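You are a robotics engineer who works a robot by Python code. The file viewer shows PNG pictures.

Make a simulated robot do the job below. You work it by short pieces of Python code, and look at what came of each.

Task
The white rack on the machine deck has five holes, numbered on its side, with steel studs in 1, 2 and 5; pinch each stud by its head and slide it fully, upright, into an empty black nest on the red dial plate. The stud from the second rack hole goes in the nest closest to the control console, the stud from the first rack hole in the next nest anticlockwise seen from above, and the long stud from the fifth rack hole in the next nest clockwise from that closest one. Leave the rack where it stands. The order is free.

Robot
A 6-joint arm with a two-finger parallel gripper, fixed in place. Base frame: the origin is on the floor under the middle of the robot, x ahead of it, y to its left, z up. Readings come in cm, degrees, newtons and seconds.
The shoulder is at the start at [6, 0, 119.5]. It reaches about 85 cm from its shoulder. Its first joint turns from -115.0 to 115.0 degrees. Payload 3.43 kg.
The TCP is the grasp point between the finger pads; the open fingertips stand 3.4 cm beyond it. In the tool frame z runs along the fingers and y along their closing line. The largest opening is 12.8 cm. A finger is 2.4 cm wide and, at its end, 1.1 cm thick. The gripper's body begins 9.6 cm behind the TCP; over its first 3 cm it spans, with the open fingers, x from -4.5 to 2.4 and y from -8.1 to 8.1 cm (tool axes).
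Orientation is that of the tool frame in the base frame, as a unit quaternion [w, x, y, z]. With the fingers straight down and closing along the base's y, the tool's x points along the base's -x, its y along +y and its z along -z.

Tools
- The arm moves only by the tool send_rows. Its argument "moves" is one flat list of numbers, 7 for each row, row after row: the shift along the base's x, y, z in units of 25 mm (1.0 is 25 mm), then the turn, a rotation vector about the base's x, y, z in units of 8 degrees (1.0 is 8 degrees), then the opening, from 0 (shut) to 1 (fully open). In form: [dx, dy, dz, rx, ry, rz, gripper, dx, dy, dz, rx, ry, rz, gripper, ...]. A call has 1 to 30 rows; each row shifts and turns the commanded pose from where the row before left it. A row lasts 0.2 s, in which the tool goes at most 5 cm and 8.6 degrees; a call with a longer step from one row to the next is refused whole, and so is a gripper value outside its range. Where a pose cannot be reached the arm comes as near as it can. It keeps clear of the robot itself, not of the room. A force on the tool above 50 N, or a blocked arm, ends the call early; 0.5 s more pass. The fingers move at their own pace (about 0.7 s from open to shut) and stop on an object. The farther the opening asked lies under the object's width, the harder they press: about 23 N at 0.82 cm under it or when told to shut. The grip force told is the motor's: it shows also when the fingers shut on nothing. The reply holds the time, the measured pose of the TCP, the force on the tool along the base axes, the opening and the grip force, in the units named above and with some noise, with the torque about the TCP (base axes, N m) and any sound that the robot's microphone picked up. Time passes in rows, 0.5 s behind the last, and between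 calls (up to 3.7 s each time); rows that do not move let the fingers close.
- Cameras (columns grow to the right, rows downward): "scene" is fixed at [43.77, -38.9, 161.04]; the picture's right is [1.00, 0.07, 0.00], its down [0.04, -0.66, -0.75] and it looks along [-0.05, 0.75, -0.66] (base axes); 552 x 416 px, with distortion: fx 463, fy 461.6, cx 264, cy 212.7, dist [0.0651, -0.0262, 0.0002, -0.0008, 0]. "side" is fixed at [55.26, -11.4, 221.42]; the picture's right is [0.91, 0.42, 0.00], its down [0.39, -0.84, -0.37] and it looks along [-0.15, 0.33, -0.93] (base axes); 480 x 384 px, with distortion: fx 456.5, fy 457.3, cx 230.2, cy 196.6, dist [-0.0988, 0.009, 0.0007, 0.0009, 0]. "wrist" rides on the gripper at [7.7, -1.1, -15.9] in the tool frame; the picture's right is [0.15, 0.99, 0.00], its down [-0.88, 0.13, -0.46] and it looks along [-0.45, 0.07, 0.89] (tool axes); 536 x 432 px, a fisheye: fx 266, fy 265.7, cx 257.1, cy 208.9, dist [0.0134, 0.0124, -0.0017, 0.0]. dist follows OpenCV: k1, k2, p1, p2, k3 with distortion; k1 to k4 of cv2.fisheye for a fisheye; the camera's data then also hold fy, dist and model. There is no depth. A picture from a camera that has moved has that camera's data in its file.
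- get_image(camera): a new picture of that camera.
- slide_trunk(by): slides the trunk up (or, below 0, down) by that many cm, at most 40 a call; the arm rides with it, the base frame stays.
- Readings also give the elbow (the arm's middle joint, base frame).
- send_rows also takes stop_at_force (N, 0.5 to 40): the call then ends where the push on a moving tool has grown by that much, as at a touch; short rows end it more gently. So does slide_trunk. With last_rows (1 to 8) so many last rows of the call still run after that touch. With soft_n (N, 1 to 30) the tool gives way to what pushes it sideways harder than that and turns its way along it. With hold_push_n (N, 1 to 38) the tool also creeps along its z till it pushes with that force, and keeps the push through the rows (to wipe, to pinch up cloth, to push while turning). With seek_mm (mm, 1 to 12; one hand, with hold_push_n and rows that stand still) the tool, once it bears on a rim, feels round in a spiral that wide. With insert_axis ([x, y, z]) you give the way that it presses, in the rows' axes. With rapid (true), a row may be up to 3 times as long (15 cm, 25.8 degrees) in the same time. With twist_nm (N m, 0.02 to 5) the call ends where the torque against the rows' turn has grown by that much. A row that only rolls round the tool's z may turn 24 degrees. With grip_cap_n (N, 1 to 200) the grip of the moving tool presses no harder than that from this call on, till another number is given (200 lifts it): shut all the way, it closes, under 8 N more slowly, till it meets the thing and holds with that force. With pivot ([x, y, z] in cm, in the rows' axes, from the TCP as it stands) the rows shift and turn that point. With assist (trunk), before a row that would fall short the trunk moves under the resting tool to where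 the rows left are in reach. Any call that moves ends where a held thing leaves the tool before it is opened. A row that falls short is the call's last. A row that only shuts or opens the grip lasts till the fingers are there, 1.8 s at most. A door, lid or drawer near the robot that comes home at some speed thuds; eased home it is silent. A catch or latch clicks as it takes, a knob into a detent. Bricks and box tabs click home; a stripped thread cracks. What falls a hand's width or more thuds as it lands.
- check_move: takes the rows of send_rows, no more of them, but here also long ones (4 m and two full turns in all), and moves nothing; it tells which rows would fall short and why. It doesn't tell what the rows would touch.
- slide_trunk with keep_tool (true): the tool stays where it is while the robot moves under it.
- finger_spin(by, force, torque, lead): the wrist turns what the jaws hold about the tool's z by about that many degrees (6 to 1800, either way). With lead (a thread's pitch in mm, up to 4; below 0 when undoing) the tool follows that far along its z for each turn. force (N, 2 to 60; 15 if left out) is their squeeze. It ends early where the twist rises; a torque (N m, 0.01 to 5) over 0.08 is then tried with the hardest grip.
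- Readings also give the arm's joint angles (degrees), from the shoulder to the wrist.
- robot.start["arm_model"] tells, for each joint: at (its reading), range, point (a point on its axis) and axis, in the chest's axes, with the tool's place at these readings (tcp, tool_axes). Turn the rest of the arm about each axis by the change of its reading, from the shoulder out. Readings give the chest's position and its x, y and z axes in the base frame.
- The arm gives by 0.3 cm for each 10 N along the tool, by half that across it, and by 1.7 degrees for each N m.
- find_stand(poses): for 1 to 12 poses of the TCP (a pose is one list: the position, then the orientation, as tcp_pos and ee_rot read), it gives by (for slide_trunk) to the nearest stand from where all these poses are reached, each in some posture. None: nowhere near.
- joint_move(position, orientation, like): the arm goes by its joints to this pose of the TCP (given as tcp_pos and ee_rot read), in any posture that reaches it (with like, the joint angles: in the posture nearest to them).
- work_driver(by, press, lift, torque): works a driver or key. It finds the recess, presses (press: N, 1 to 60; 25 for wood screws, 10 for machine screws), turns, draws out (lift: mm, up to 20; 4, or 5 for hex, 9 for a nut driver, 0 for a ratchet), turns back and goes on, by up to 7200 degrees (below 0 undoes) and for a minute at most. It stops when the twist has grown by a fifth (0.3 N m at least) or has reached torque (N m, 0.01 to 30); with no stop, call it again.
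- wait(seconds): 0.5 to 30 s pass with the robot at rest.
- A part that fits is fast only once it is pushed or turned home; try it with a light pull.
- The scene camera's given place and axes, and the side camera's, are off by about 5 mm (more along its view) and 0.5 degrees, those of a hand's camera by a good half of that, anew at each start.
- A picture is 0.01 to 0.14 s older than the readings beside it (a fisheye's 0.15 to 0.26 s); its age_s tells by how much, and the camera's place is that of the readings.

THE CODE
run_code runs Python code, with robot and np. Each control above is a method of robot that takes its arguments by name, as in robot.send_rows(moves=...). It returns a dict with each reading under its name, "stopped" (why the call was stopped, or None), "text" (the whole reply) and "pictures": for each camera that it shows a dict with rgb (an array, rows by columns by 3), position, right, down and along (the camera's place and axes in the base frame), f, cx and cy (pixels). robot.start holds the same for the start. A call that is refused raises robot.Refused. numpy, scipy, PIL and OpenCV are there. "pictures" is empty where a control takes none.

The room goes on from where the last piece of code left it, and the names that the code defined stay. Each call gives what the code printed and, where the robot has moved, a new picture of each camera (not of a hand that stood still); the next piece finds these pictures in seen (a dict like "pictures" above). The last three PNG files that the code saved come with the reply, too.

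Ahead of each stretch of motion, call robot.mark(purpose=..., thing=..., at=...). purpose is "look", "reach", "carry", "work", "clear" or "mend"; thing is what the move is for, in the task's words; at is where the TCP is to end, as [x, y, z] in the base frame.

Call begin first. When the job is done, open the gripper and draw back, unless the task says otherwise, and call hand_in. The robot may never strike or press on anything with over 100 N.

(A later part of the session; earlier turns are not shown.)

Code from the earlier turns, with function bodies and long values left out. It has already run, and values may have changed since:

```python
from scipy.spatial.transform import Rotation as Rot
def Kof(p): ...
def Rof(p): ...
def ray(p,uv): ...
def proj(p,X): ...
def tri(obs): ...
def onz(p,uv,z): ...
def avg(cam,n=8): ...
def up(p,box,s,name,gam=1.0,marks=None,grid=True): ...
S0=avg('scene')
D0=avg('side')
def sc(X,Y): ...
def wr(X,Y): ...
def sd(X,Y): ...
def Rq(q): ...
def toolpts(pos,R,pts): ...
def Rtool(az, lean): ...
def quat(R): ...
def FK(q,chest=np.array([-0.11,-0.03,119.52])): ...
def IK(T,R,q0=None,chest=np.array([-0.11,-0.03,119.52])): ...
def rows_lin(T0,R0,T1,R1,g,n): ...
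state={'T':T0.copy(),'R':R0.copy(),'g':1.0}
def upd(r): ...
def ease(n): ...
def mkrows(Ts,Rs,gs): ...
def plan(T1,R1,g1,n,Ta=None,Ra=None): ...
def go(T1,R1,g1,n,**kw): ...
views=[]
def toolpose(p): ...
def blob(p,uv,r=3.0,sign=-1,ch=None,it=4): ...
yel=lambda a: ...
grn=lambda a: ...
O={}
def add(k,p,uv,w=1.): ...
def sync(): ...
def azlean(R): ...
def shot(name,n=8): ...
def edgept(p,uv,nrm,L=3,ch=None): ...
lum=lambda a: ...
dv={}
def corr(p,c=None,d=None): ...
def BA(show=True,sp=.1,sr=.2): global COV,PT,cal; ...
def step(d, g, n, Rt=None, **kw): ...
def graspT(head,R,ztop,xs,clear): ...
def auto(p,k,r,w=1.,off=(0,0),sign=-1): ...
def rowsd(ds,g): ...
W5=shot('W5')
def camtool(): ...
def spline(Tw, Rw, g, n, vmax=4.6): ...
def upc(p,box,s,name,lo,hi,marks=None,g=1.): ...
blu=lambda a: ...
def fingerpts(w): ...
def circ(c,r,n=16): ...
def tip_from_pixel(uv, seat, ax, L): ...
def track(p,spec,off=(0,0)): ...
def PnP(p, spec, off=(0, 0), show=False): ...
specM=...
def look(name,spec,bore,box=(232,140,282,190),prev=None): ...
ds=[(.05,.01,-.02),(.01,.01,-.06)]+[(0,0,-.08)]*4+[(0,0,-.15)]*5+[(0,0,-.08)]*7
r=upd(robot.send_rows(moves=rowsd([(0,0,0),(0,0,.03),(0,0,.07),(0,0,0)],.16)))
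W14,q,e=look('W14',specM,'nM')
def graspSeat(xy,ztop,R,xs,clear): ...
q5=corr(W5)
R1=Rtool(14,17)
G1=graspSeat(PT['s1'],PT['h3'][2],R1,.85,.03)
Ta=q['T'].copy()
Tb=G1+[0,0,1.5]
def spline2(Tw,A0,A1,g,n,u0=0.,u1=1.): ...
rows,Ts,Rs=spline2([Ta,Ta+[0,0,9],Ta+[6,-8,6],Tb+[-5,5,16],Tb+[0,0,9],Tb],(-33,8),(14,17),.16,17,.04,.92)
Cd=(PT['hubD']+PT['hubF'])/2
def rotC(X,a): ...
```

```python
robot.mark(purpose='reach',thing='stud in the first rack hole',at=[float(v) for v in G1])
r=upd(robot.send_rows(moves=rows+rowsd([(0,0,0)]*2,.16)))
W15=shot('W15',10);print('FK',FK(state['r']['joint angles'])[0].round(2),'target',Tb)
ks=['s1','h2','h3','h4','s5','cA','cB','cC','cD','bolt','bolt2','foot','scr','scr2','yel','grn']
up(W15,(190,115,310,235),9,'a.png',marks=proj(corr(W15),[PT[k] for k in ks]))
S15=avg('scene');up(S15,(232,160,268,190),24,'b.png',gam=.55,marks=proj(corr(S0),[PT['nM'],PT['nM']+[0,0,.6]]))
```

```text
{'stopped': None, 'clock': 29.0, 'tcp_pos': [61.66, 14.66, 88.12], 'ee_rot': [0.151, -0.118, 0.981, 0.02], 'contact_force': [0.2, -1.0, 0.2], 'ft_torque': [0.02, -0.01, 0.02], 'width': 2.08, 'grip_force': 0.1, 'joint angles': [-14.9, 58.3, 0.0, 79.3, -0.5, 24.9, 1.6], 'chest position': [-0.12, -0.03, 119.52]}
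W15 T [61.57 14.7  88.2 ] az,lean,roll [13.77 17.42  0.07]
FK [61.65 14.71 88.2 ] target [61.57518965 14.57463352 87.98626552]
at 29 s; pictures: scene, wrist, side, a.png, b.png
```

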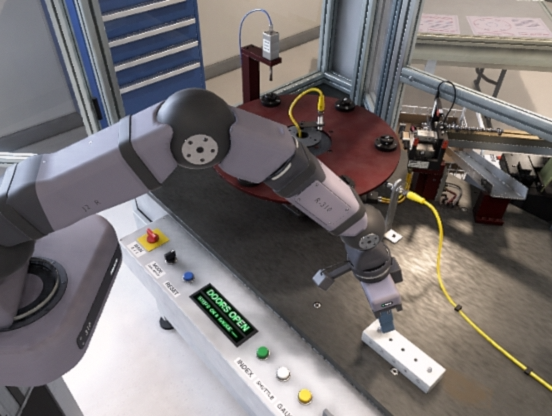

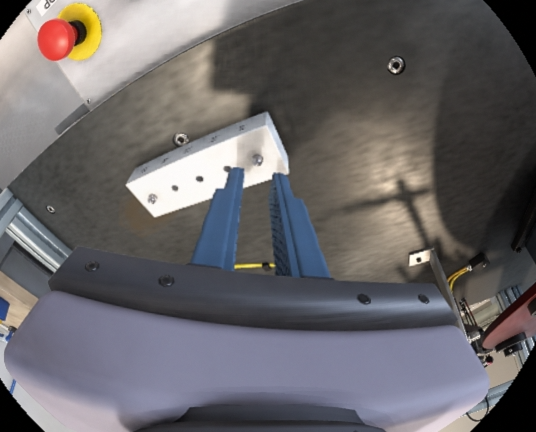

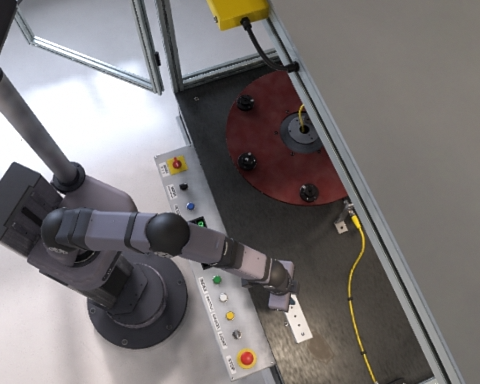

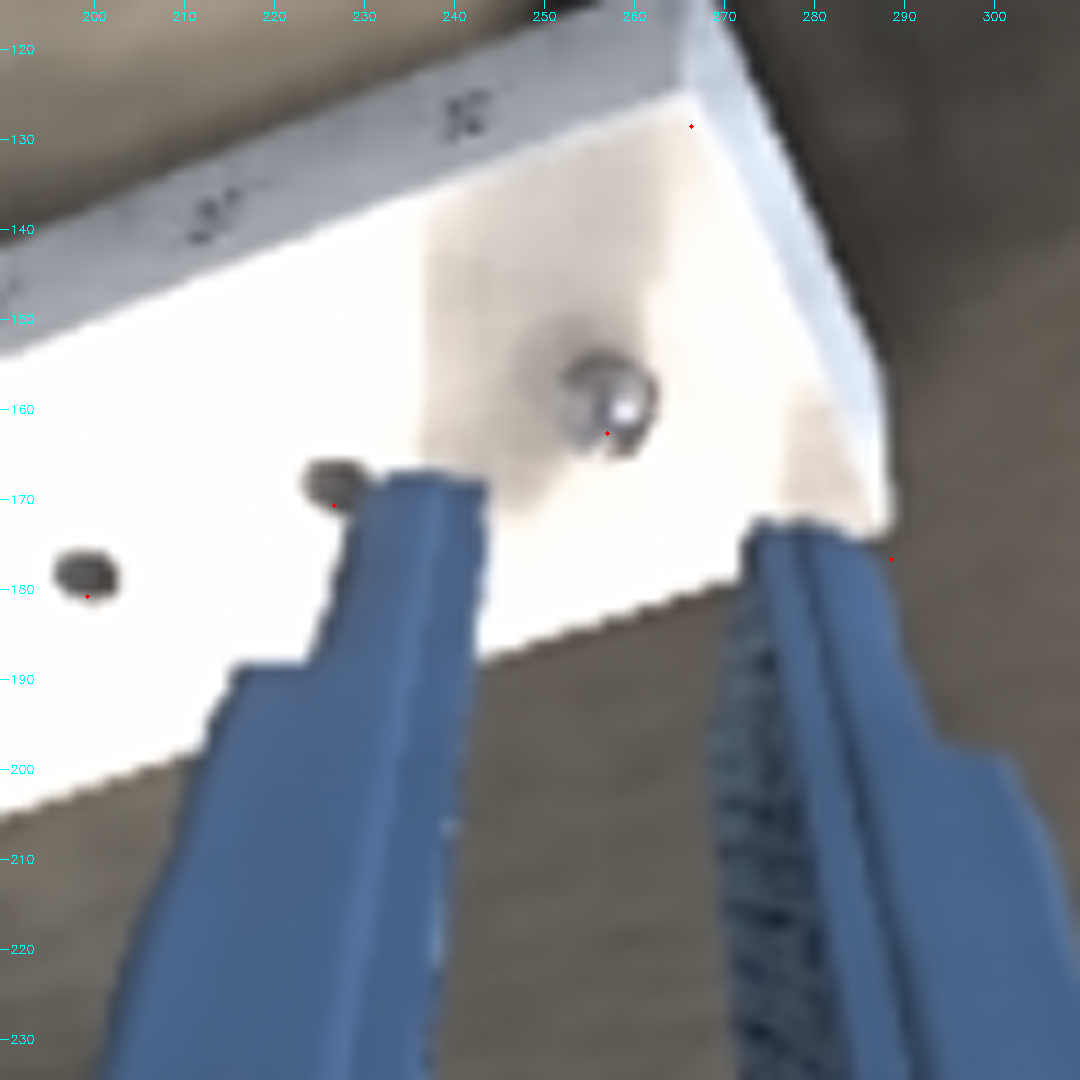

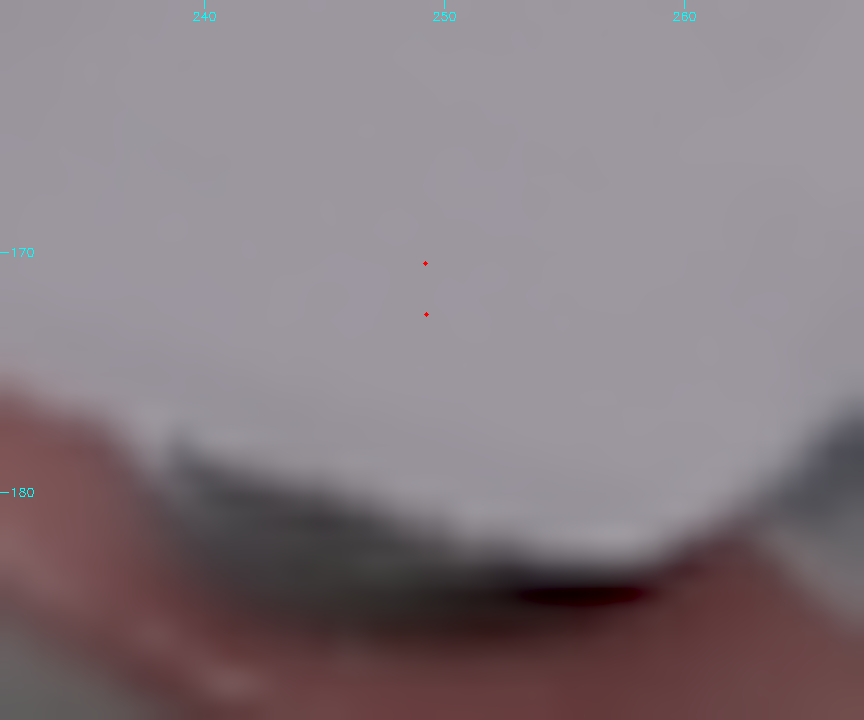

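```python
add('s1',W15,(257.0,159.5),.8);add('s5',W15,(152.8,199.3),.3)
for k,r_,w in(('h3',5,1),('h4',4.5,1),('bolt',4.3,1),('bolt2',4.3,1),('foot',3.8,1),('scr2',2.2,.6)): auto(W15,k,r_,w,off=(0,-2.5))
add('cB',W15,(266.3,124.8),.2)
up(W15,(115,105,300,225),6,'a.png',gam=1.3)
BA(show=['s1','s5','h2','h3','h4','bolt','bolt2','foot','scr2','nM'],sp=.12)
CT=camtool();q=corr(W15);G1=graspSeat(PT['s1'],PT['h3'][2],q['R'],.85,.03);print(q['T'],azlean(q['R']),G1,G1-q['T'])
```

```text
h3 [199.2 178.3] (199.3, 178.46)
h4 [174.7 187.5] (174.61, 187.64)
bolt [180.4 138.9] (180.65, 139.53)
bolt2 [395.3  64.6] (395.64, 64.89)
foot [418.2 258.2] (418.34, 259.41)
scr2 [ 87.7 100.8] (87.8, 101.25)
W0 [ 0.04 -0.02  0.04  0.08  0.01 -0.03]
W1 [-0.11 -0.02  0.03  0.01  0.18 -0.16]
W2 [-0.1  -0.07  0.35 -0.07  0.1  -0.07]
W4 [-0.03  0.07 -0.12  0.07 -0.04 -0.03]
W5 [-0.02  0.09 -0.05  0.04 -0.08 -0.08]
W7 [ 0.08 -0.01 -0.26 -0.15  0.02  0.06]
W8 [-0.03  0.11  0.03  0.14  0.    0.08]
W9 [-0.02 -0.03  0.03  0.08  0.04  0.01]
W10 [-0.03  0.09 -0.05  0.01  0.08  0.07]
W11 [ 0.01 -0.1  -0.01  0.01 -0.06  0.01]
W12 [ 0.08 -0.04 -0.07 -0.07  0.05  0.1 ]
W13 [ 0.02 -0.03  0.02 -0.08 -0.14 -0.01]
W14 [ 0.01 -0.03  0.03 -0.06 -0.18  0.02]
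W15 [ 0.14  0.04  0.07  0.02 -0.   -0.02]
cal [-0.02  0.05  0.06  0.04 -0.13 -0.15 -0.39  0.27 -0.24  0.37  0.26 -0.16
  0.04  0.12 -0.64  0.22  0.24 -0.04] sd [0.04 0.05 0.08 0.13 0.11 0.12] cost 63.3 529
h3 [65.79 10.64 82.8 ] [0.09 0.06 0.12] {'W0': [0.1, 0.0], 'W1': [0.2, -0.0], 'W2': [-0.5, 0.1], 'W15': [0.0, 0.0], 'S0': [-0.0, 0.0], 'D0': [0.0, 0.0]}
h4 [67.78  8.66 82.81] [0.09 0.06 0.12] {'W0': [-0.0, -0.1], 'W15': [0.0, 0.0], 'S0': [0.0, 0.0], 'D0': [-0.0, -0.0]}
s1 [61.81 14.63 83.04] [0.08 0.05 0.13] {'W0': [0.1, 0.1], 'W1': [-0.0, -0.0], 'W2': [0.0, -0.0], 'W4': [-0.1, -0.2], 'W5': [-0.1, -0.1], 'W7': [0.4, 1.2], 'W15': [0.1, 0.3], 'S0': [-0.3, 0.3], 'D0': [0.0, 0.2]}
s5 [69.8   6.72 83.06] [0.1  0.07 0.13] {'W0': [0.2, 0.2], 'W15': [-0.4, -1.2], 'S0': [0.1, -0.1], 'D0': [0.2, -0.0]}
bolt [64.32  7.77 79.93] [0.09 0.06 0.12] {'W0': [-0.1, 0.1], 'W1': [-0.1, -0.2], 'W2': [0.1, 0.1], 'W4': [0.1, 0.2], 'W5': [0.1, 0.0], 'W7': [-0.1, -0.1], 'W15': [-0.1, -0.2], 'S0': [0.1, -0.2]}
bolt2 [50.13 21.93 79.92] [0.07 0.06 0.12] {'W0': [-0.4, -0.7], 'W1': [0.2, 0.1], 'W2': [0.2, -0.0], 'W7': [-0.3, -0.5], 'W8': [-0.2, 0.4], 'W15': [-0.1, 0.0], 'S0': [0.1, -0.1]}
foot [69.03 43.27 80.88] [0.09 0.09 0.15] {'W0': [0.0, 0.0], 'W1': [-0.0, 0.1], 'W2': [0.0, -0.1], 'W4': [-0.0, -0.0], 'W5': [-0.0, 0.0], 'W7': [-0.1, -0.0], 'W15': [0.1, -0.0], 'S0': [-0.0, -0.0], 'D0': [-0.0, -0.0]}
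nM [33.96 45.2  97.02] [0.06 0.05 0.1 ] {'W0': [0.1, 0.1], 'W8': [-0.1, -0.1], 'D0': [0.1, 0.1]}
scr2 [64.98 -4.14 76.89] [0.14 0.16 0.24] {'W1': [-0.1, -0.2], 'W2': [0.0, 0.0], 'W4': [-0.1, -0.3], 'W5': [-0.1, 0.1], 'W7': [0.4, 0.3], 'W15': [0.0, 0.1]}
h2 [63.78 12.62 82.79] [0.08 0.06 0.13] {'W7': [-0.0, -0.0], 'S0': [0.1, -0.0]}
[61.70759107 14.74369975 88.27023609] [13.76 17.43  0.09] [61.58371989 14.56530753 86.38532218] [-0.12387118 -0.17839222 -1.88491391]
at 29 s; pictures: a.png
```

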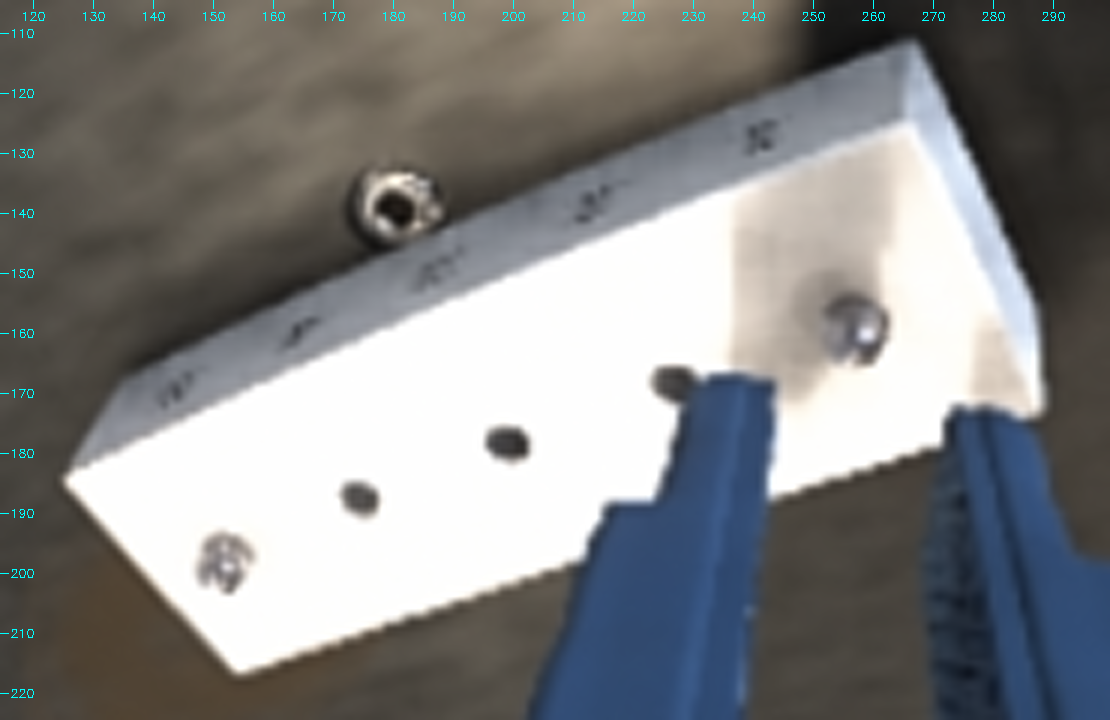

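```python
d=G1-q['T']
ds=[(d[0]*.3,d[1]*.3,-.3),(d[0]*.4,d[1]*.4,-.48),(d[0]*.3,d[1]*.3,-.42),(0,0,-.25),(0,0,-.14)]+[(0,0,-.07)]*9
r=upd(robot.send_rows(moves=rowsd(ds,.16),stop_at_force=2.5))
specK={'h3':(5,1,-1,None),'h4':(4.5,1,-1,None),'bolt':(4.3,1,-1,None),'bolt2':(4.3,1,-1,None),'foot':(3.8,1,-1,None),'scr2':(2.2,.6,-1,None)}
W16=shot('W16',10);print('FK',FK(state['r']['joint angles'])[0].round(2))
dv['W16']=dv['W15'].copy();q=PnP(W16,specK)
h1=(PT['s1']+2*PT['h2']-PT['h3'])/2;h1[2]=PT['h3'][2]
print(q['T'],azlean(q['R']),'seat in tool',q['R'].T@(h1-q['T']),graspSeat(h1,h1[2],q['R'],.85,0)-q['T'])
up(W16,(225,145,290,200),15,'a.png',marks=proj(q,[h1+[0,0,.24]]))
```

```text
{'stopped': "stopped in row 7: the force on the tool changed by as much as was asked; the commanded pose now lies on the row's line, as far along as the tool got", 'clock': 30.9, 'tcp_pos': [61.59, 14.62, 86.39], 'ee_rot': [0.151, -0.118, 0.981, 0.02], 'contact_force': [0.8, -0.6, -0.3], 'ft_torque': [0.0, 0.01, -0.04], 'width': 2.08, 'grip_force': 0.0, 'joint angles': [-14.7, 60.5, 0.0, 78.8, -0.4, 23.3, 1.3], 'chest position': [-0.12, -0.03, 119.52]}
W16 T [61.56 14.51 86.5 ] az,lean,roll [13.77 17.37  0.12]
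FK [61.52 14.49 86.46]
W16 [ 0.01  0.   -0.02 -0.02  0.03 -0.07] {'h3': [-0.1, 0.1], 'h4': [0.1, 0.0], 'bolt': [0.0, -0.3], 'bolt2': [-0.0, 0.1], 'foot': [0.1, -0.0], 'scr2': [-0.2, 0.1]}
[61.56274241 14.51230898 86.48486006] [13.71 17.34  0.11] seat in tool [0.86430146 0.03360709 3.58766265] [ 0.01673455  0.03893249 -0.12953736]
at 31 s; pictures: scene, wrist, side, a.png
```

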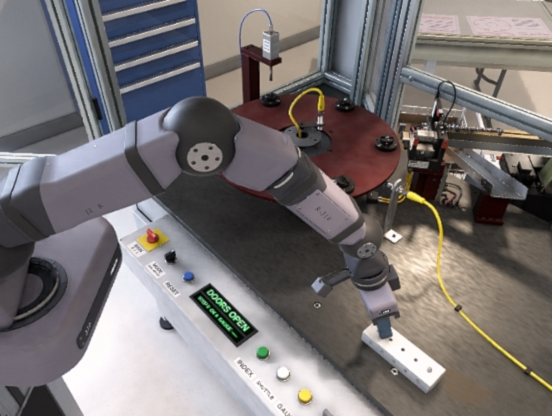

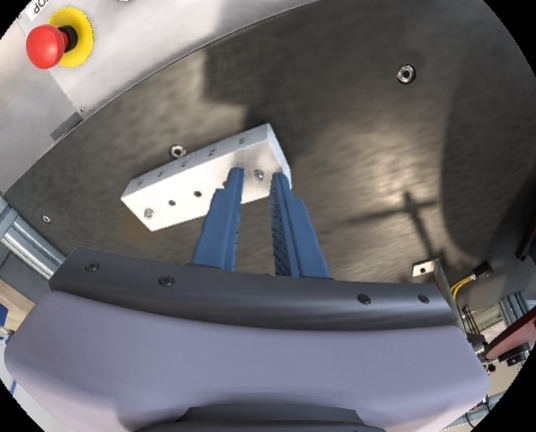

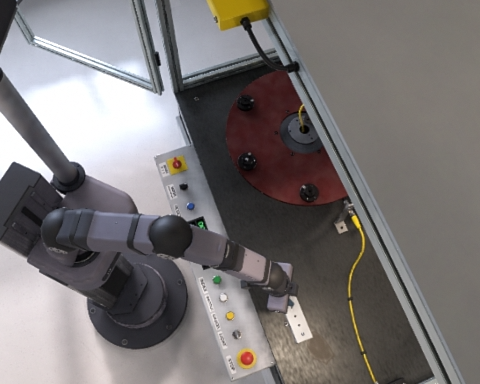

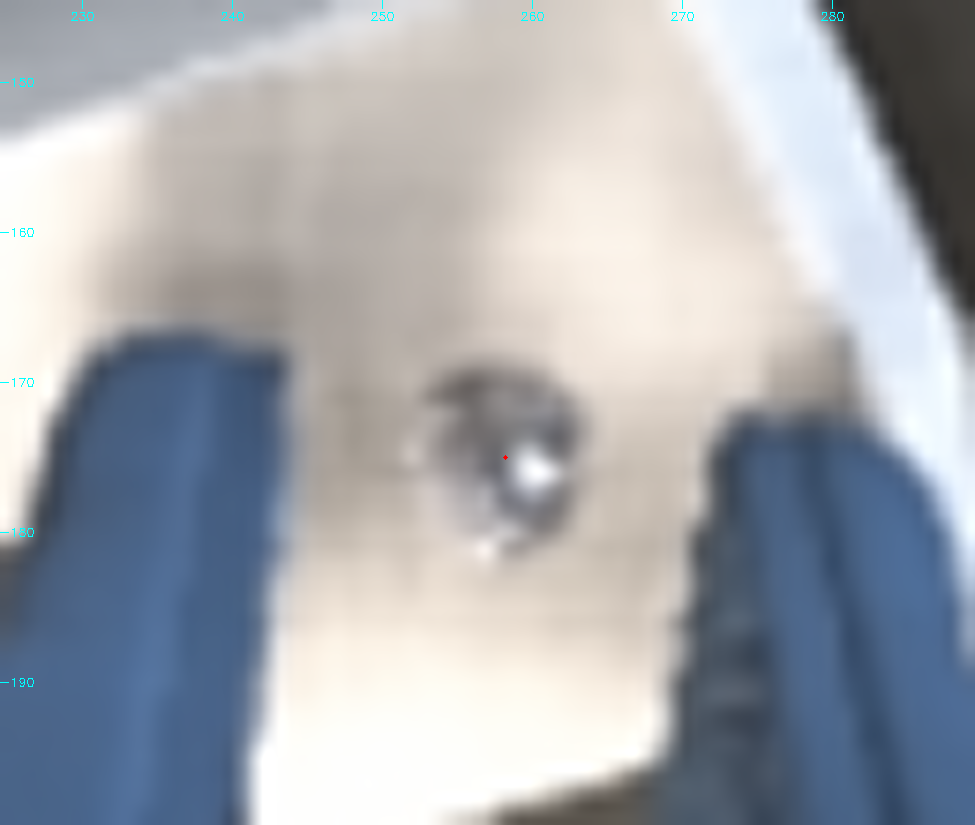

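```python
qg=q;ax=qg['R'].T@np.array([0,0,-1.]);seat=qg['R'].T@(h1-qg['T']);seat[1]=0
r=upd(robot.send_rows(moves=rowsd([(0,0,0)]*3,0.)));state['g']=0.
print(r['text'][-200:])
W17=shot('W17',6);up(W17,(225,145,290,200),15,'b.png')
assert .6<r['width']<.95 and r['grip_force']>15
robot.mark(purpose='carry',thing='stud from the first rack hole to the next nest anticlockwise',at=[54.8,43.5,100.9])
ds=[(0,0,z) for z in(.15,.35,.55,.7,.7,.5,.25)]
r=upd(robot.send_rows(moves=rowsd(ds+[(0,0,0)],0.)))
W18=shot('W18',12);print('FK',FK(state['r']['joint angles'])[0].round(2))
print(seat,ax,proj(CT,[seat+ax*L for L in(-.5,0,1.55)]))
up(W18,(240,135,280,190),18,'a.png',marks=proj(CT,[seat+ax*L for L in(-.5,0,1.55)]))
```

```text
{'stopped': None, 'clock': 31.9, 'tcp_pos': [61.59, 14.62, 86.38], 'ee_rot': [0.151, -0.118, 0.981, 0.02], 'contact_force': [0.5, 1.0, -0.7], 'ft_torque': [-0.01, -0.03, 0.0], 'width': 0.76, 'grip_force': 22.7, 'joint angles': [-14.7, 60.5, 0.0, 78.8, -0.4, 23.2, 1.3], 'chest position': [-0.11, -0.03, 119.52]}
s allow a turn about the tool's z of: [170.0, -170.0]
trunk travel left (down, up): [-87.5, 11.5]
chest position: [-0.11, -0.03, 119.52]
chest axes: [[1.0, 0.0, 0.0], [0.0, 1.0, 0.0], [0.0, 0.0, 1.0]]
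W17 T [61.55 14.51 86.5 ] az,lean,roll [13.77 17.36  0.13]
{'stopped': None, 'clock': 33.5, 'tcp_pos': [61.6, 14.62, 89.59], 'ee_rot': [0.151, -0.118, 0.981, 0.02], 'contact_force': [0.4, 0.5, 0.3], 'ft_torque': [0.0, 0.01, 0.01], 'width': 0.76, 'grip_force': 23.1, 'joint angles': [-14.8, 56.1, 0.0, 80.5, -0.4, 26.0, 1.4], 'chest position': [-0.11, -0.03, 119.52]}
W18 T [61.48 14.67 89.64] az,lean,roll [13.75 17.34  0.15]
FK [61.48 14.57 89.62]
[0.86430146 0.         3.58766265] [ 0.29803072 -0.0019448   0.9545543 ] [[257.6318165  177.00977341]
 [257.87200083 173.09372777]
 [258.56159633 161.86823219]]
at 34 s; pictures: scene, wrist, side, b.png, a.png
```

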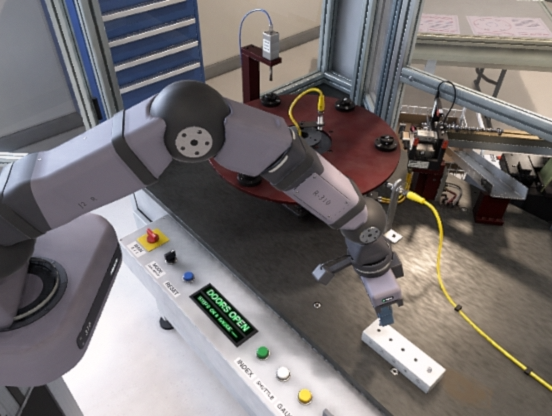

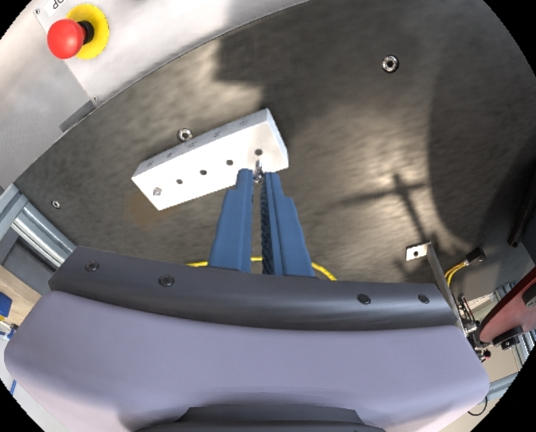

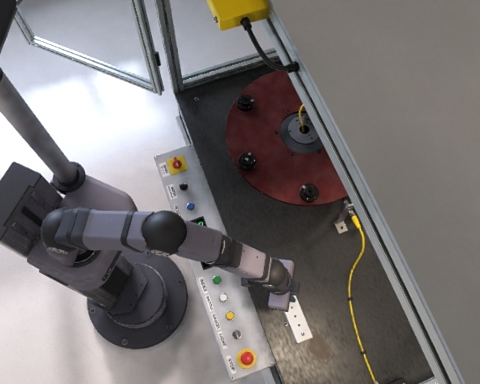

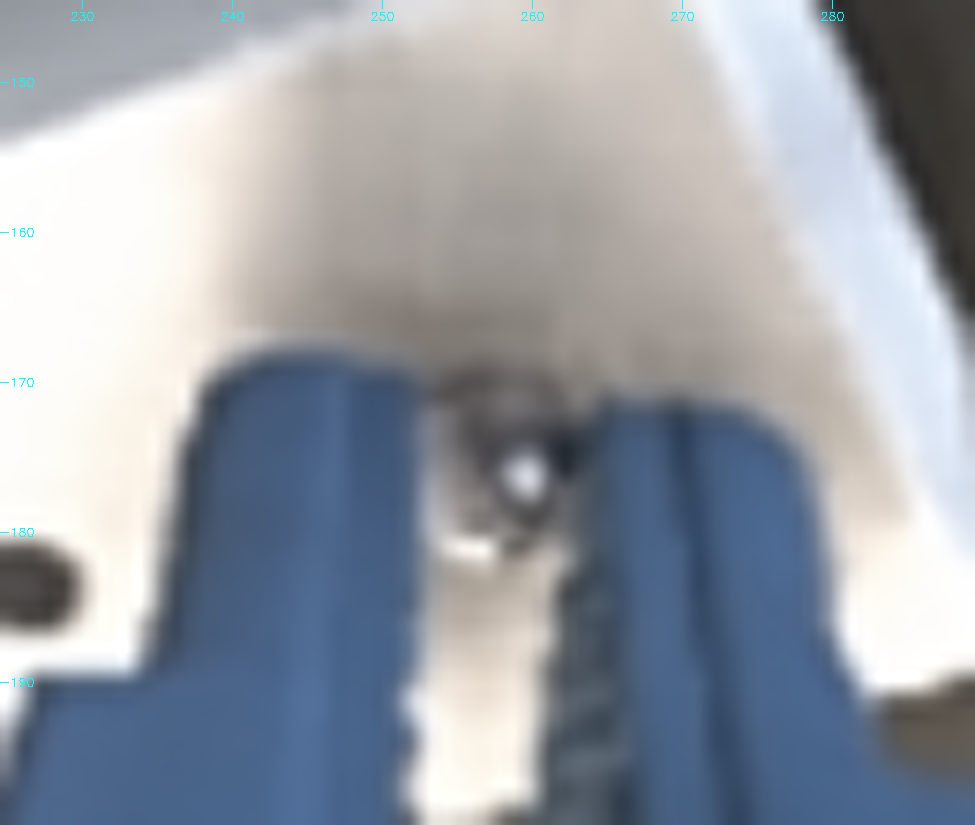

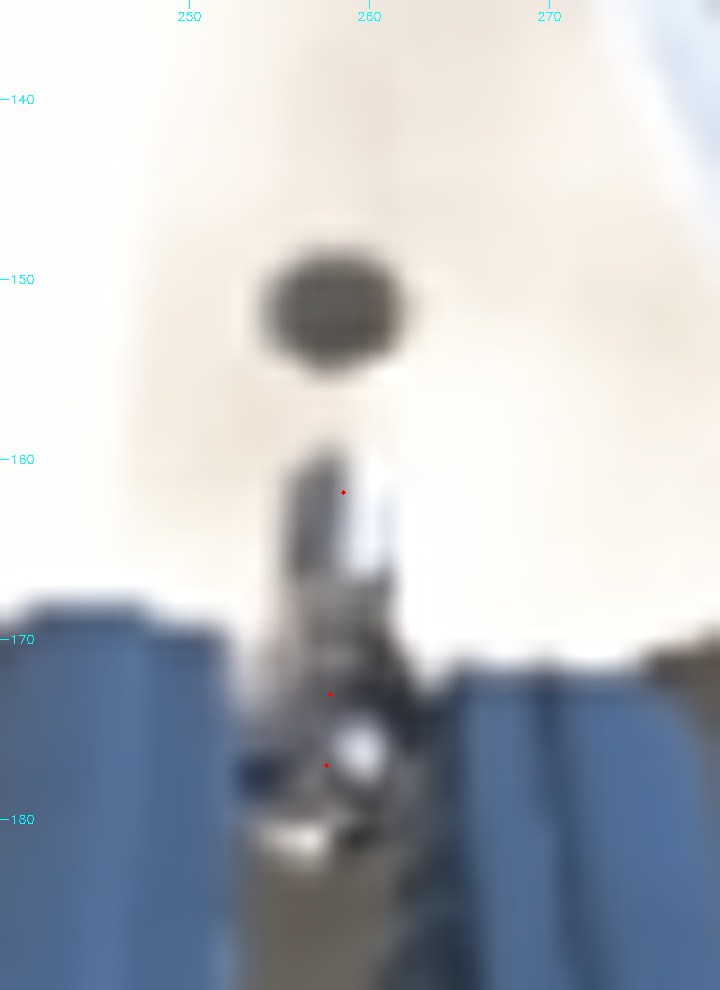

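```python
add('h1',W18,blob(W18,(258,151.7),5))
dv['W18']=np.zeros(6);q=PnP(W18,specK|{'h2':(5,1,-1,None)})
print('h1',onz(q,O['h1']['W18'][0],PT['h3'][2]),h1)
Cd=(PT['hubD']+PT['hubF'])/2
PT['nR']=rotC(PT['nM'],60);print(PT['nR'],onz(corr(D0),blob(D0,(309.3,190.8),2),PT['nM'][2]))
nR0=PT['nR'].copy()
tipT=tip_from_pixel((258.4,161.8),seat,ax,1.55);print(tipT)
RR=Rtool(28,17.35);TR=PT['nR']+[0,0,3.0]-RR@tipT
Ta=q['T'].copy()
rows,Ts,Rs=spline2([Ta,Ta+[-1,1,10],TR+[-1.5,-14,6],TR+[-.5,-1,2.5],TR],(13.75,17.35),(28,17.35),0.,13)
print(TR,np.abs(np.array(rows).reshape(-1,7)).max(0),robot.check_move(moves=rows)['text'])
qq=state['r']['joint angles']
for T,R in zip(Ts,Rs): qq,e=IK(T,R,qq);print(T.round(1),qq.round(0),round(e,2))
```

```text
W18 [ 0.04 -0.06 -0.09  0.02 -0.04 -0.04] {'h3': [-0.1, 0.1], 'h4': [-0.0, 0.0], 'bolt': [-0.0, -0.5], 'bolt2': [-0.1, 0.1], 'foot': [0.0, 0.0], 'scr2': [-0.0, 0.4], 'h2': [0.1, -0.0]}
h1 [61.77490021 14.58698498 82.80271823] [61.79034131 14.6097771  82.80271823]
[55.00872518 43.64537586 97.02326617] [55.01562895 43.62431656 97.02326617]
[ 1.33056063 -0.01703708  5.06584709]
[ 54.78824144  43.54743827 105.25540567] [4.09498254e-01 1.40572630e+00 1.04338693e+00 1.08920408e-16
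 4.00536216e-16 1.81286982e-01 0.00000000e+00] every row is in reach
[61.5 14.6 89.5] [-15.  56.   0.  80.  -1.  26.   2.] 0.0
[61.3 14.8 91. ] [-15.  54.   0.  81.  -1.  27.   1.] 0.0
[60.9 15.5 93.1] [-16.  51.   0.  82.  -0.  29.   1.] 0.0
[60.3 16.7 95.5] [-17.  48.   0.  83.  -1.  31.   2.] 0.0
[59.4 18.6 98.1] [-19.  45.   0.  84.  -1.  34.   3.] 0.0
[ 58.4  21.1 100.7] [-22.  42.   0.  84.  -2.  37.   5.] 0.0
[ 57.4  24.  103. ] [-26.  40.   0.  82.  -3.  41.   7.] 0.0
[ 56.4  27.3 104.9] [-29.  40.   0.  78.  -3.  45.  10.] 0.0
[ 55.6  30.8 106.3] [-33.  41.   0.  74.  -4.  48.  12.] 0.0
[ 55.   34.3 107.1] [-36.  44.   0.  67.  -5.  52.  14.] 0.0
[ 54.6  37.6 107.3] [-39.  48.   0.  60.  -5.  56.  16.] 0.0
[ 54.5  40.4 107. ] [-42.  53.   0.  51.  -5.  60.  17.] 0.0
[ 54.6  42.5 106.2] [-43.  58.   0.  43.  -5.  63.  17.] 0.0
[ 54.8  43.5 105.3] [-43.  62.   0.  38.  -5.  64.  17.] 0.0
at 34 s; pictures: scene, wrist, side
```

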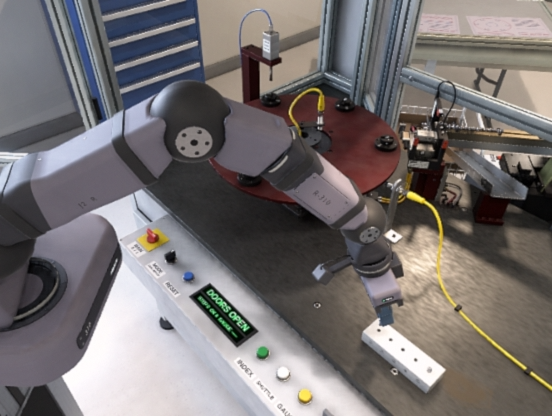

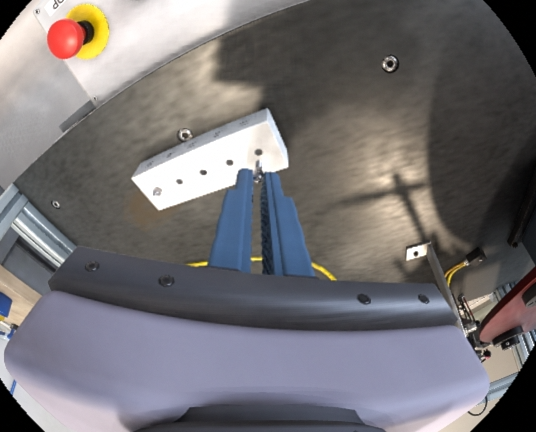

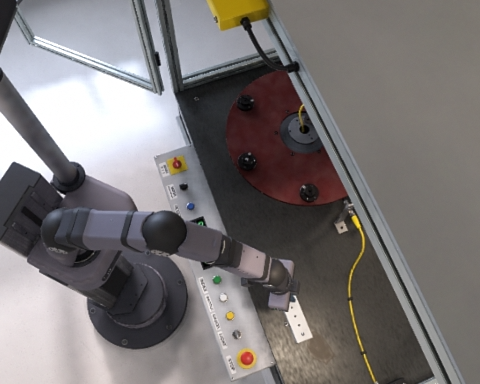

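```python
robot.mark(purpose='carry',thing='stud from the first rack hole to the next nest anticlockwise',at=[float(v) for v in TR-[0,0,4.4]])
r=upd(robot.send_rows(moves=rows+rowsd([(0,0,0)]*2,0.)))
W19=shot('W19',12);print('FK',FK(state['r']['joint angles'])[0].round(2),TR)
for k in('dA','dB','sc1','five'): PT['R'+k]=rotC(PT[k],60)
up(W19,(220,105,300,195),11,'a.png',gam=.6,marks=proj(corr(W19),[PT[k] for k in('nR','RdA','RdB','Rsc1')]))
ks=['hubA','hubB','hubC','hubD','hubE','hubF','hubG','grn','yel','blu','bolt2','bolt','foot','h2','h3','h4','dA','dB','nM']
up(W19,(0,0,536,300),2,'b.png',gam=.7,marks=proj(corr(W19),[PT[k] for k in ks]))
print({k:proj(corr(W19),PT[k])[0].round(1).tolist() for k in ks})
```

```text
{'stopped': None, 'clock': 36.7, 'tcp_pos': [54.67, 43.54, 105.46], 'ee_rot': [0.147, -0.24, 0.959, 0.039], 'contact_force': [0.5, 0.2, -0.7], 'ft_torque': [-0.01, 0.02, 0.0], 'width': 0.76, 'grip_force': 22.9, 'joint angles': [-43.4, 60.4, 0.0, 39.4, -4.8, 63.3, 16.8], 'chest position': [-0.13, -0.07, 119.52]}
W19 T [ 54.65  43.41 105.61] az,lean,roll [28.19 17.59  0.22]
FK [ 54.64  43.48 105.5 ] [ 54.78824144  43.54743827 105.25540567]
{'hubA': [466.5, 110.8], 'hubB': [395.7, 127.3], 'hubC': [368.9, 191.1], 'hubD': [407.2, 189.4], 'hubE': [453.2, 149.8], 'hubF': [463.1, 174.8], 'hubG': [487.7, 158.2], 'grn': [141.1, -111.5], 'yel': [71.1, -75.8], 'blu': [341.3, -145.9], 'bolt2': [153.0, -20.9], 'bolt': [47.2, 29.5], 'foot': [211.0, 150.9], 'h2': [58.3, 41.1], 'h3': [46.4, 48.1], 'h4': [35.5, 54.7], 'dA': [438.3, -41.5], 'dB': [426.6, 7.7], 'nM': [439.4, -16.0]}
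at 37 s; pictures: scene, wrist, side, a.png, b.png
```

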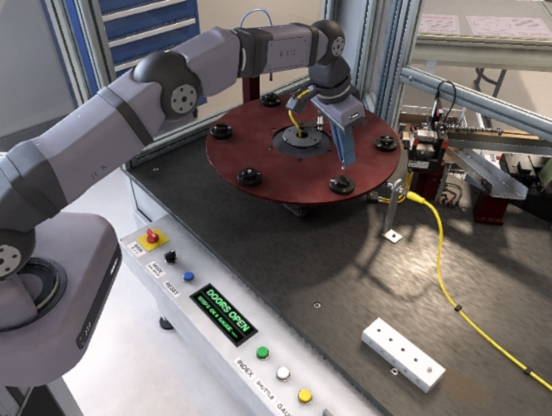

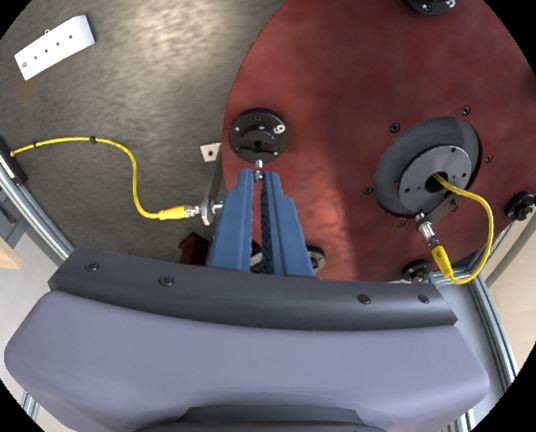

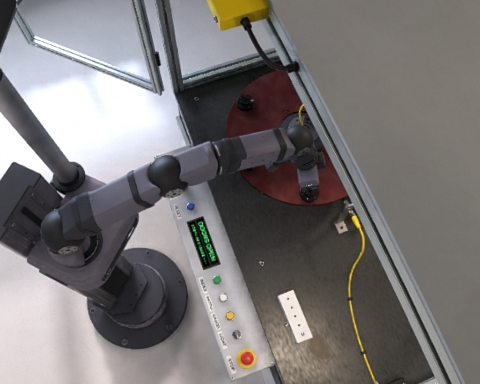

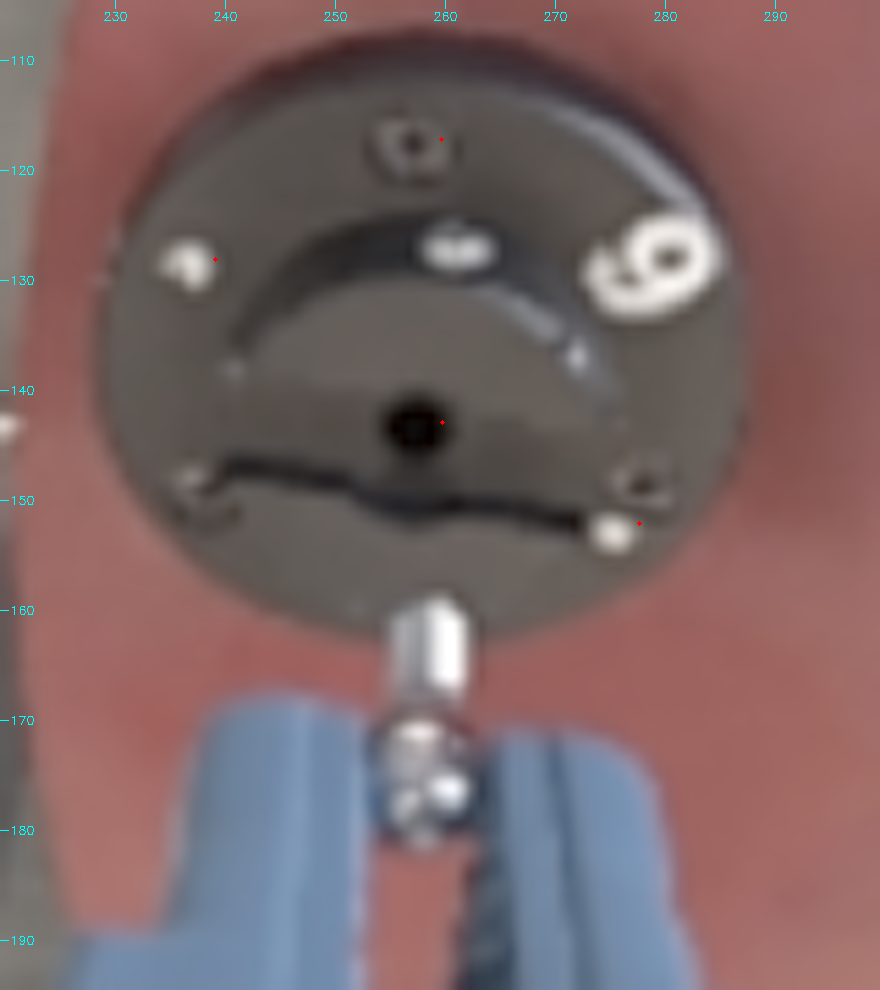

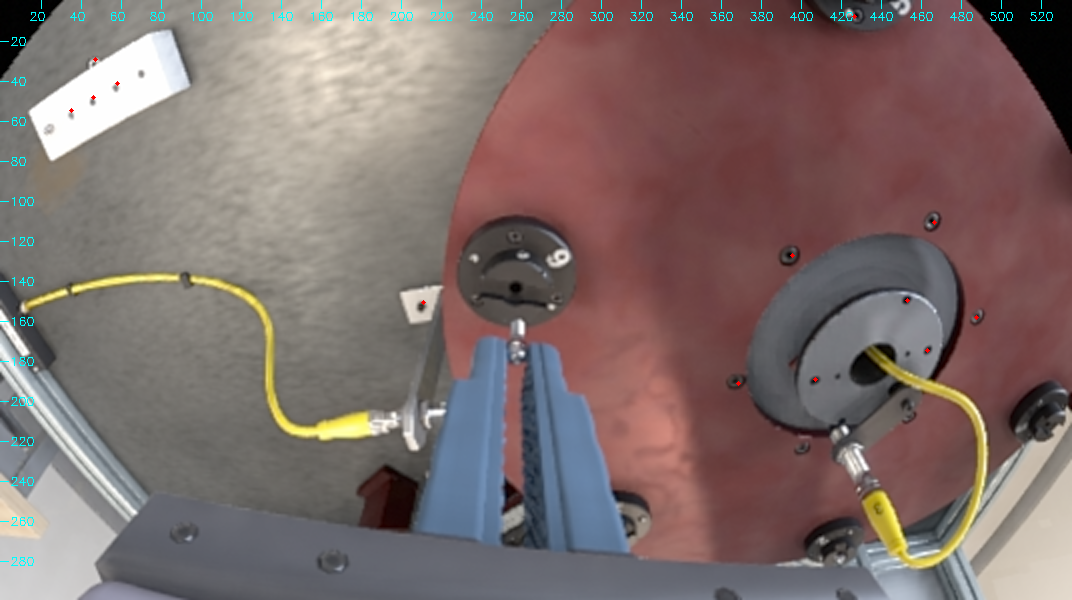

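```python
specH={'hubA':(2.2,.7,-1,None),'hubB':(2.6,1,-1,None),'hubC':(2.3,.3,-1,None),'hubD':(3,1,-1,None),'hubE':(2.6,.8,-1,None),'hubF':(2.6,1,-1,None),'hubG':(2,.6,-1,None),'foot':(3.3,1,-1,None),'h2':(3,.6,-1,None),'h3':(3,.6,-1,None),'h4':(2.8,.6,-1,None)}
q=PnP(W19,specH,off=(-.8,.8))
seenR={'nR':blob(W19,(257.3,143.4),4.3),'RdA':blob(W19,(236.7,128.6),3.4,1),'RdB':blob(W19,(275.2,152.9),3,1),'Rsc1':blob(W19,(257.1,117.6),2.1),'Rsix':blob(W19,(280.3,127.9),2.1)}
PT['Rsix']=PT['Rfive']
for k,uv in seenR.items():
    X=onz(q,uv,PT[k][2]);print(k,uv,X.round(2),(X-PT[k]).round(2))
print('tool',q['T'],azlean(q['R']),'axis',q['R']@ax)
S19=avg('scene');S19['name']='S19'
tipW=q['T']+q['R']@tipT
up(S19,(325,150,362,198),20,'b.png',gam=.55,marks=proj(corr(S0),np.vstack([toolpts(q['T'],q['R'],fingerpts(.76)),circ(tipW,.26,8),circ(onz(q,seenR['nR'],PT['nM'][2]),.3,8)])))
up(S19,(232,160,268,190),24,'c.png',gam=.55,marks=proj(corr(S0),[PT['nM'],PT['nM']+[0,0,.5]]))
```

```text
W19 [-0.09  0.23 -0.13 -0.35  0.34 -0.4 ] {'hubA': [0.5, -0.0], 'hubB': [0.3, 0.1], 'hubC': [1.0, 1.8], 'hubD': [-0.2, 0.0], 'hubE': [-0.0, -0.1], 'hubF': [-0.3, 0.0], 'hubG': [-0.3, -0.3], 'foot': [0.0, -0.3], 'h2': [0.2, 0.0], 'h3': [-0.1, 0.2], 'h4': [-0.1, -0.1]}
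nR (257.36, 143.81) [55.01 43.66 97.02] [-0.    0.02  0.  ]
RdA (236.82, 128.51) [55.17 41.41 96.27] [-0.06 -0.    0.  ]
RdB (275.34, 153.0) [55.15 45.89 96.28] [0.02 0.   0.  ]
Rsc1 (257.26, 117.58) [53.2  42.3  96.14] [-0.04  0.01  0.  ]
Rsix (280.44, 128.04) [52.75 44.61 96.18] [-0.05 -0.04  0.  ]
tool [ 54.55463481  43.64135142 105.47668695] [27.79 17.12  0.08] axis [-0.00308796 -0.00224987 -0.9999927 ]
at 37 s; pictures: b.png, c.png
```

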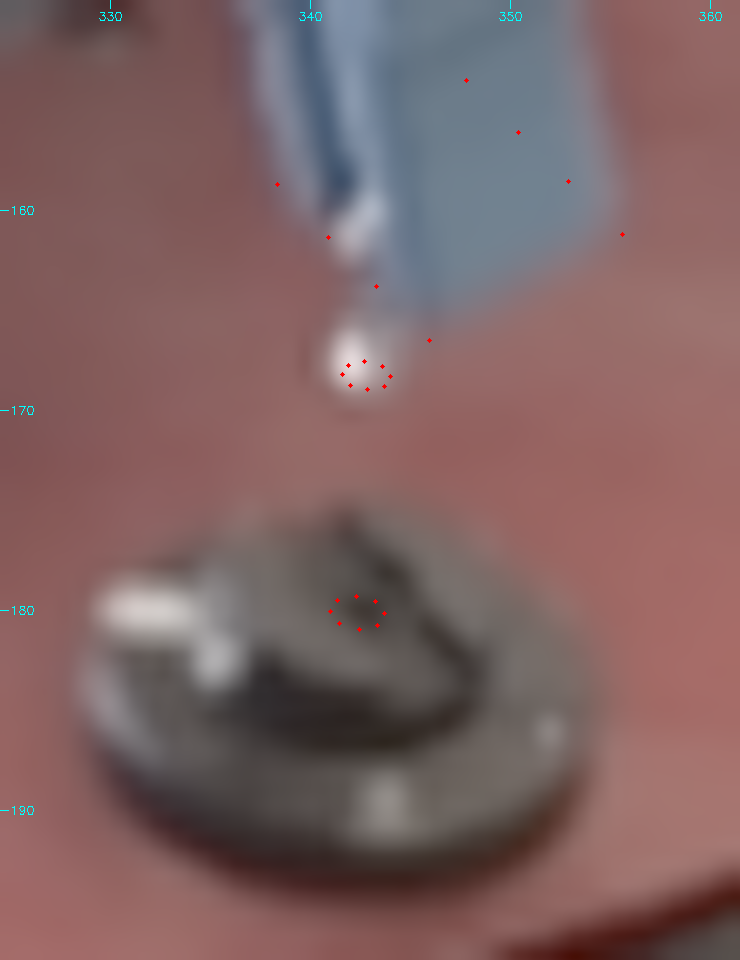

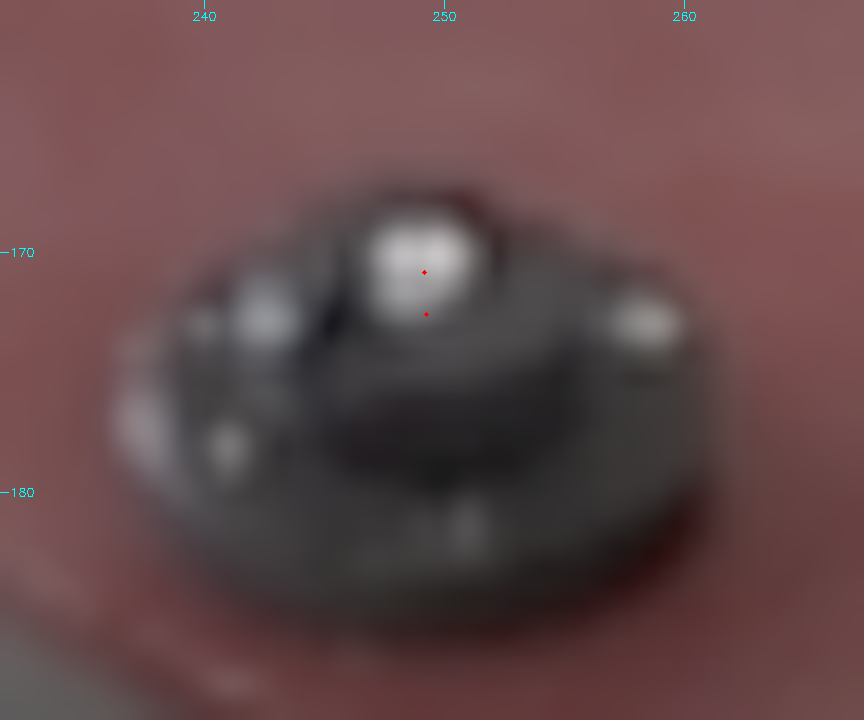

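```python
for k,uv in seenR.items(): PT[k]=onz(q,uv,PT[k][2])
specR={k:v for k,v in specH.items() if k!='hubC'}|{'RdA':(3.8,1,1,None),'Rsc1':(2.2,1,-1,None),'Rsix':(2.2,1,-1,None)}
def look(name,spec,bore,box=(232,138,282,188)):
    prev=views[-1];p=shot(name,12);print('FK',FK(state['r']['joint angles'])[0].round(2))
    dv[name]=dv[prev['name']].copy() if prev['name'] in dv else np.zeros(6)
    q=PnP(p,spec);tipW=q['T']+q['R']@tipT;e=PT[bore]-tipW
    print('tool',q['T'].round(2),azlean(q['R']),'bore-tip',e.round(3),'moved',(q['T']-corr(prev)['T']).round(3))
    up(p,box,18,'a.png',gam=.55,marks=proj(q,np.vstack([circ(PT[bore],.3,12)])));return p,q,e
d=PT['nR']+[0,0,.85]-tipW;print(d)
r=upd(robot.send_rows(moves=rowsd([d*v for v in np.diff(ease(5))]+[(0,0,0)]*2,0.)))
W20,q,e=look('W20',specR,'nR')
```

```text
[ 0.25200165 -0.07382636 -2.37034935]
{'stopped': None, 'clock': 38.2, 'tcp_pos': [55.1, 43.45, 103.09], 'ee_rot': [0.146, -0.24, 0.959, 0.038], 'contact_force': [-0.5, 0.0, 0.4], 'ft_torque': [0.0, -0.03, -0.04], 'width': 0.76, 'grip_force': 22.8, 'joint angles': [-43.1, 61.7, 0.0, 41.5, -4.9, 59.9, 16.8], 'chest position': [-0.11, -0.03, 119.52]}
W20 T [ 55.03  43.34 103.06] az,lean,roll [28.27 17.4   0.13]
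FK [ 54.93  43.31 103.07]
W20 [-0.15  0.05  0.04  0.1   0.07 -0.13] {'hubA': [0.7, -0.0], 'hubB': [0.3, 0.1], 'hubD': [-0.1, 0.2], 'hubE': [-0.0, -0.1], 'hubF': [-0.1, 0.1], 'hubG': [-0.7, -0.5], 'foot': [-0.0, -0.1], 'h2': [0.1, 0.1], 'h3': [0.1, 0.2], 'h4': [-0.1, -0.1], 'RdA': [0.4, -0.1], 'Rsc1': [-0.2, -0.2], 'Rsix': [-0.2, 0.0]}
tool [ 54.88  43.38 103.1 ] [28.13 17.38  0.26] bore-tip [-0.086  0.158 -0.842] moved [ 0.326 -0.259 -2.379]
at 38 s; pictures: scene, wrist, side, a.png
```

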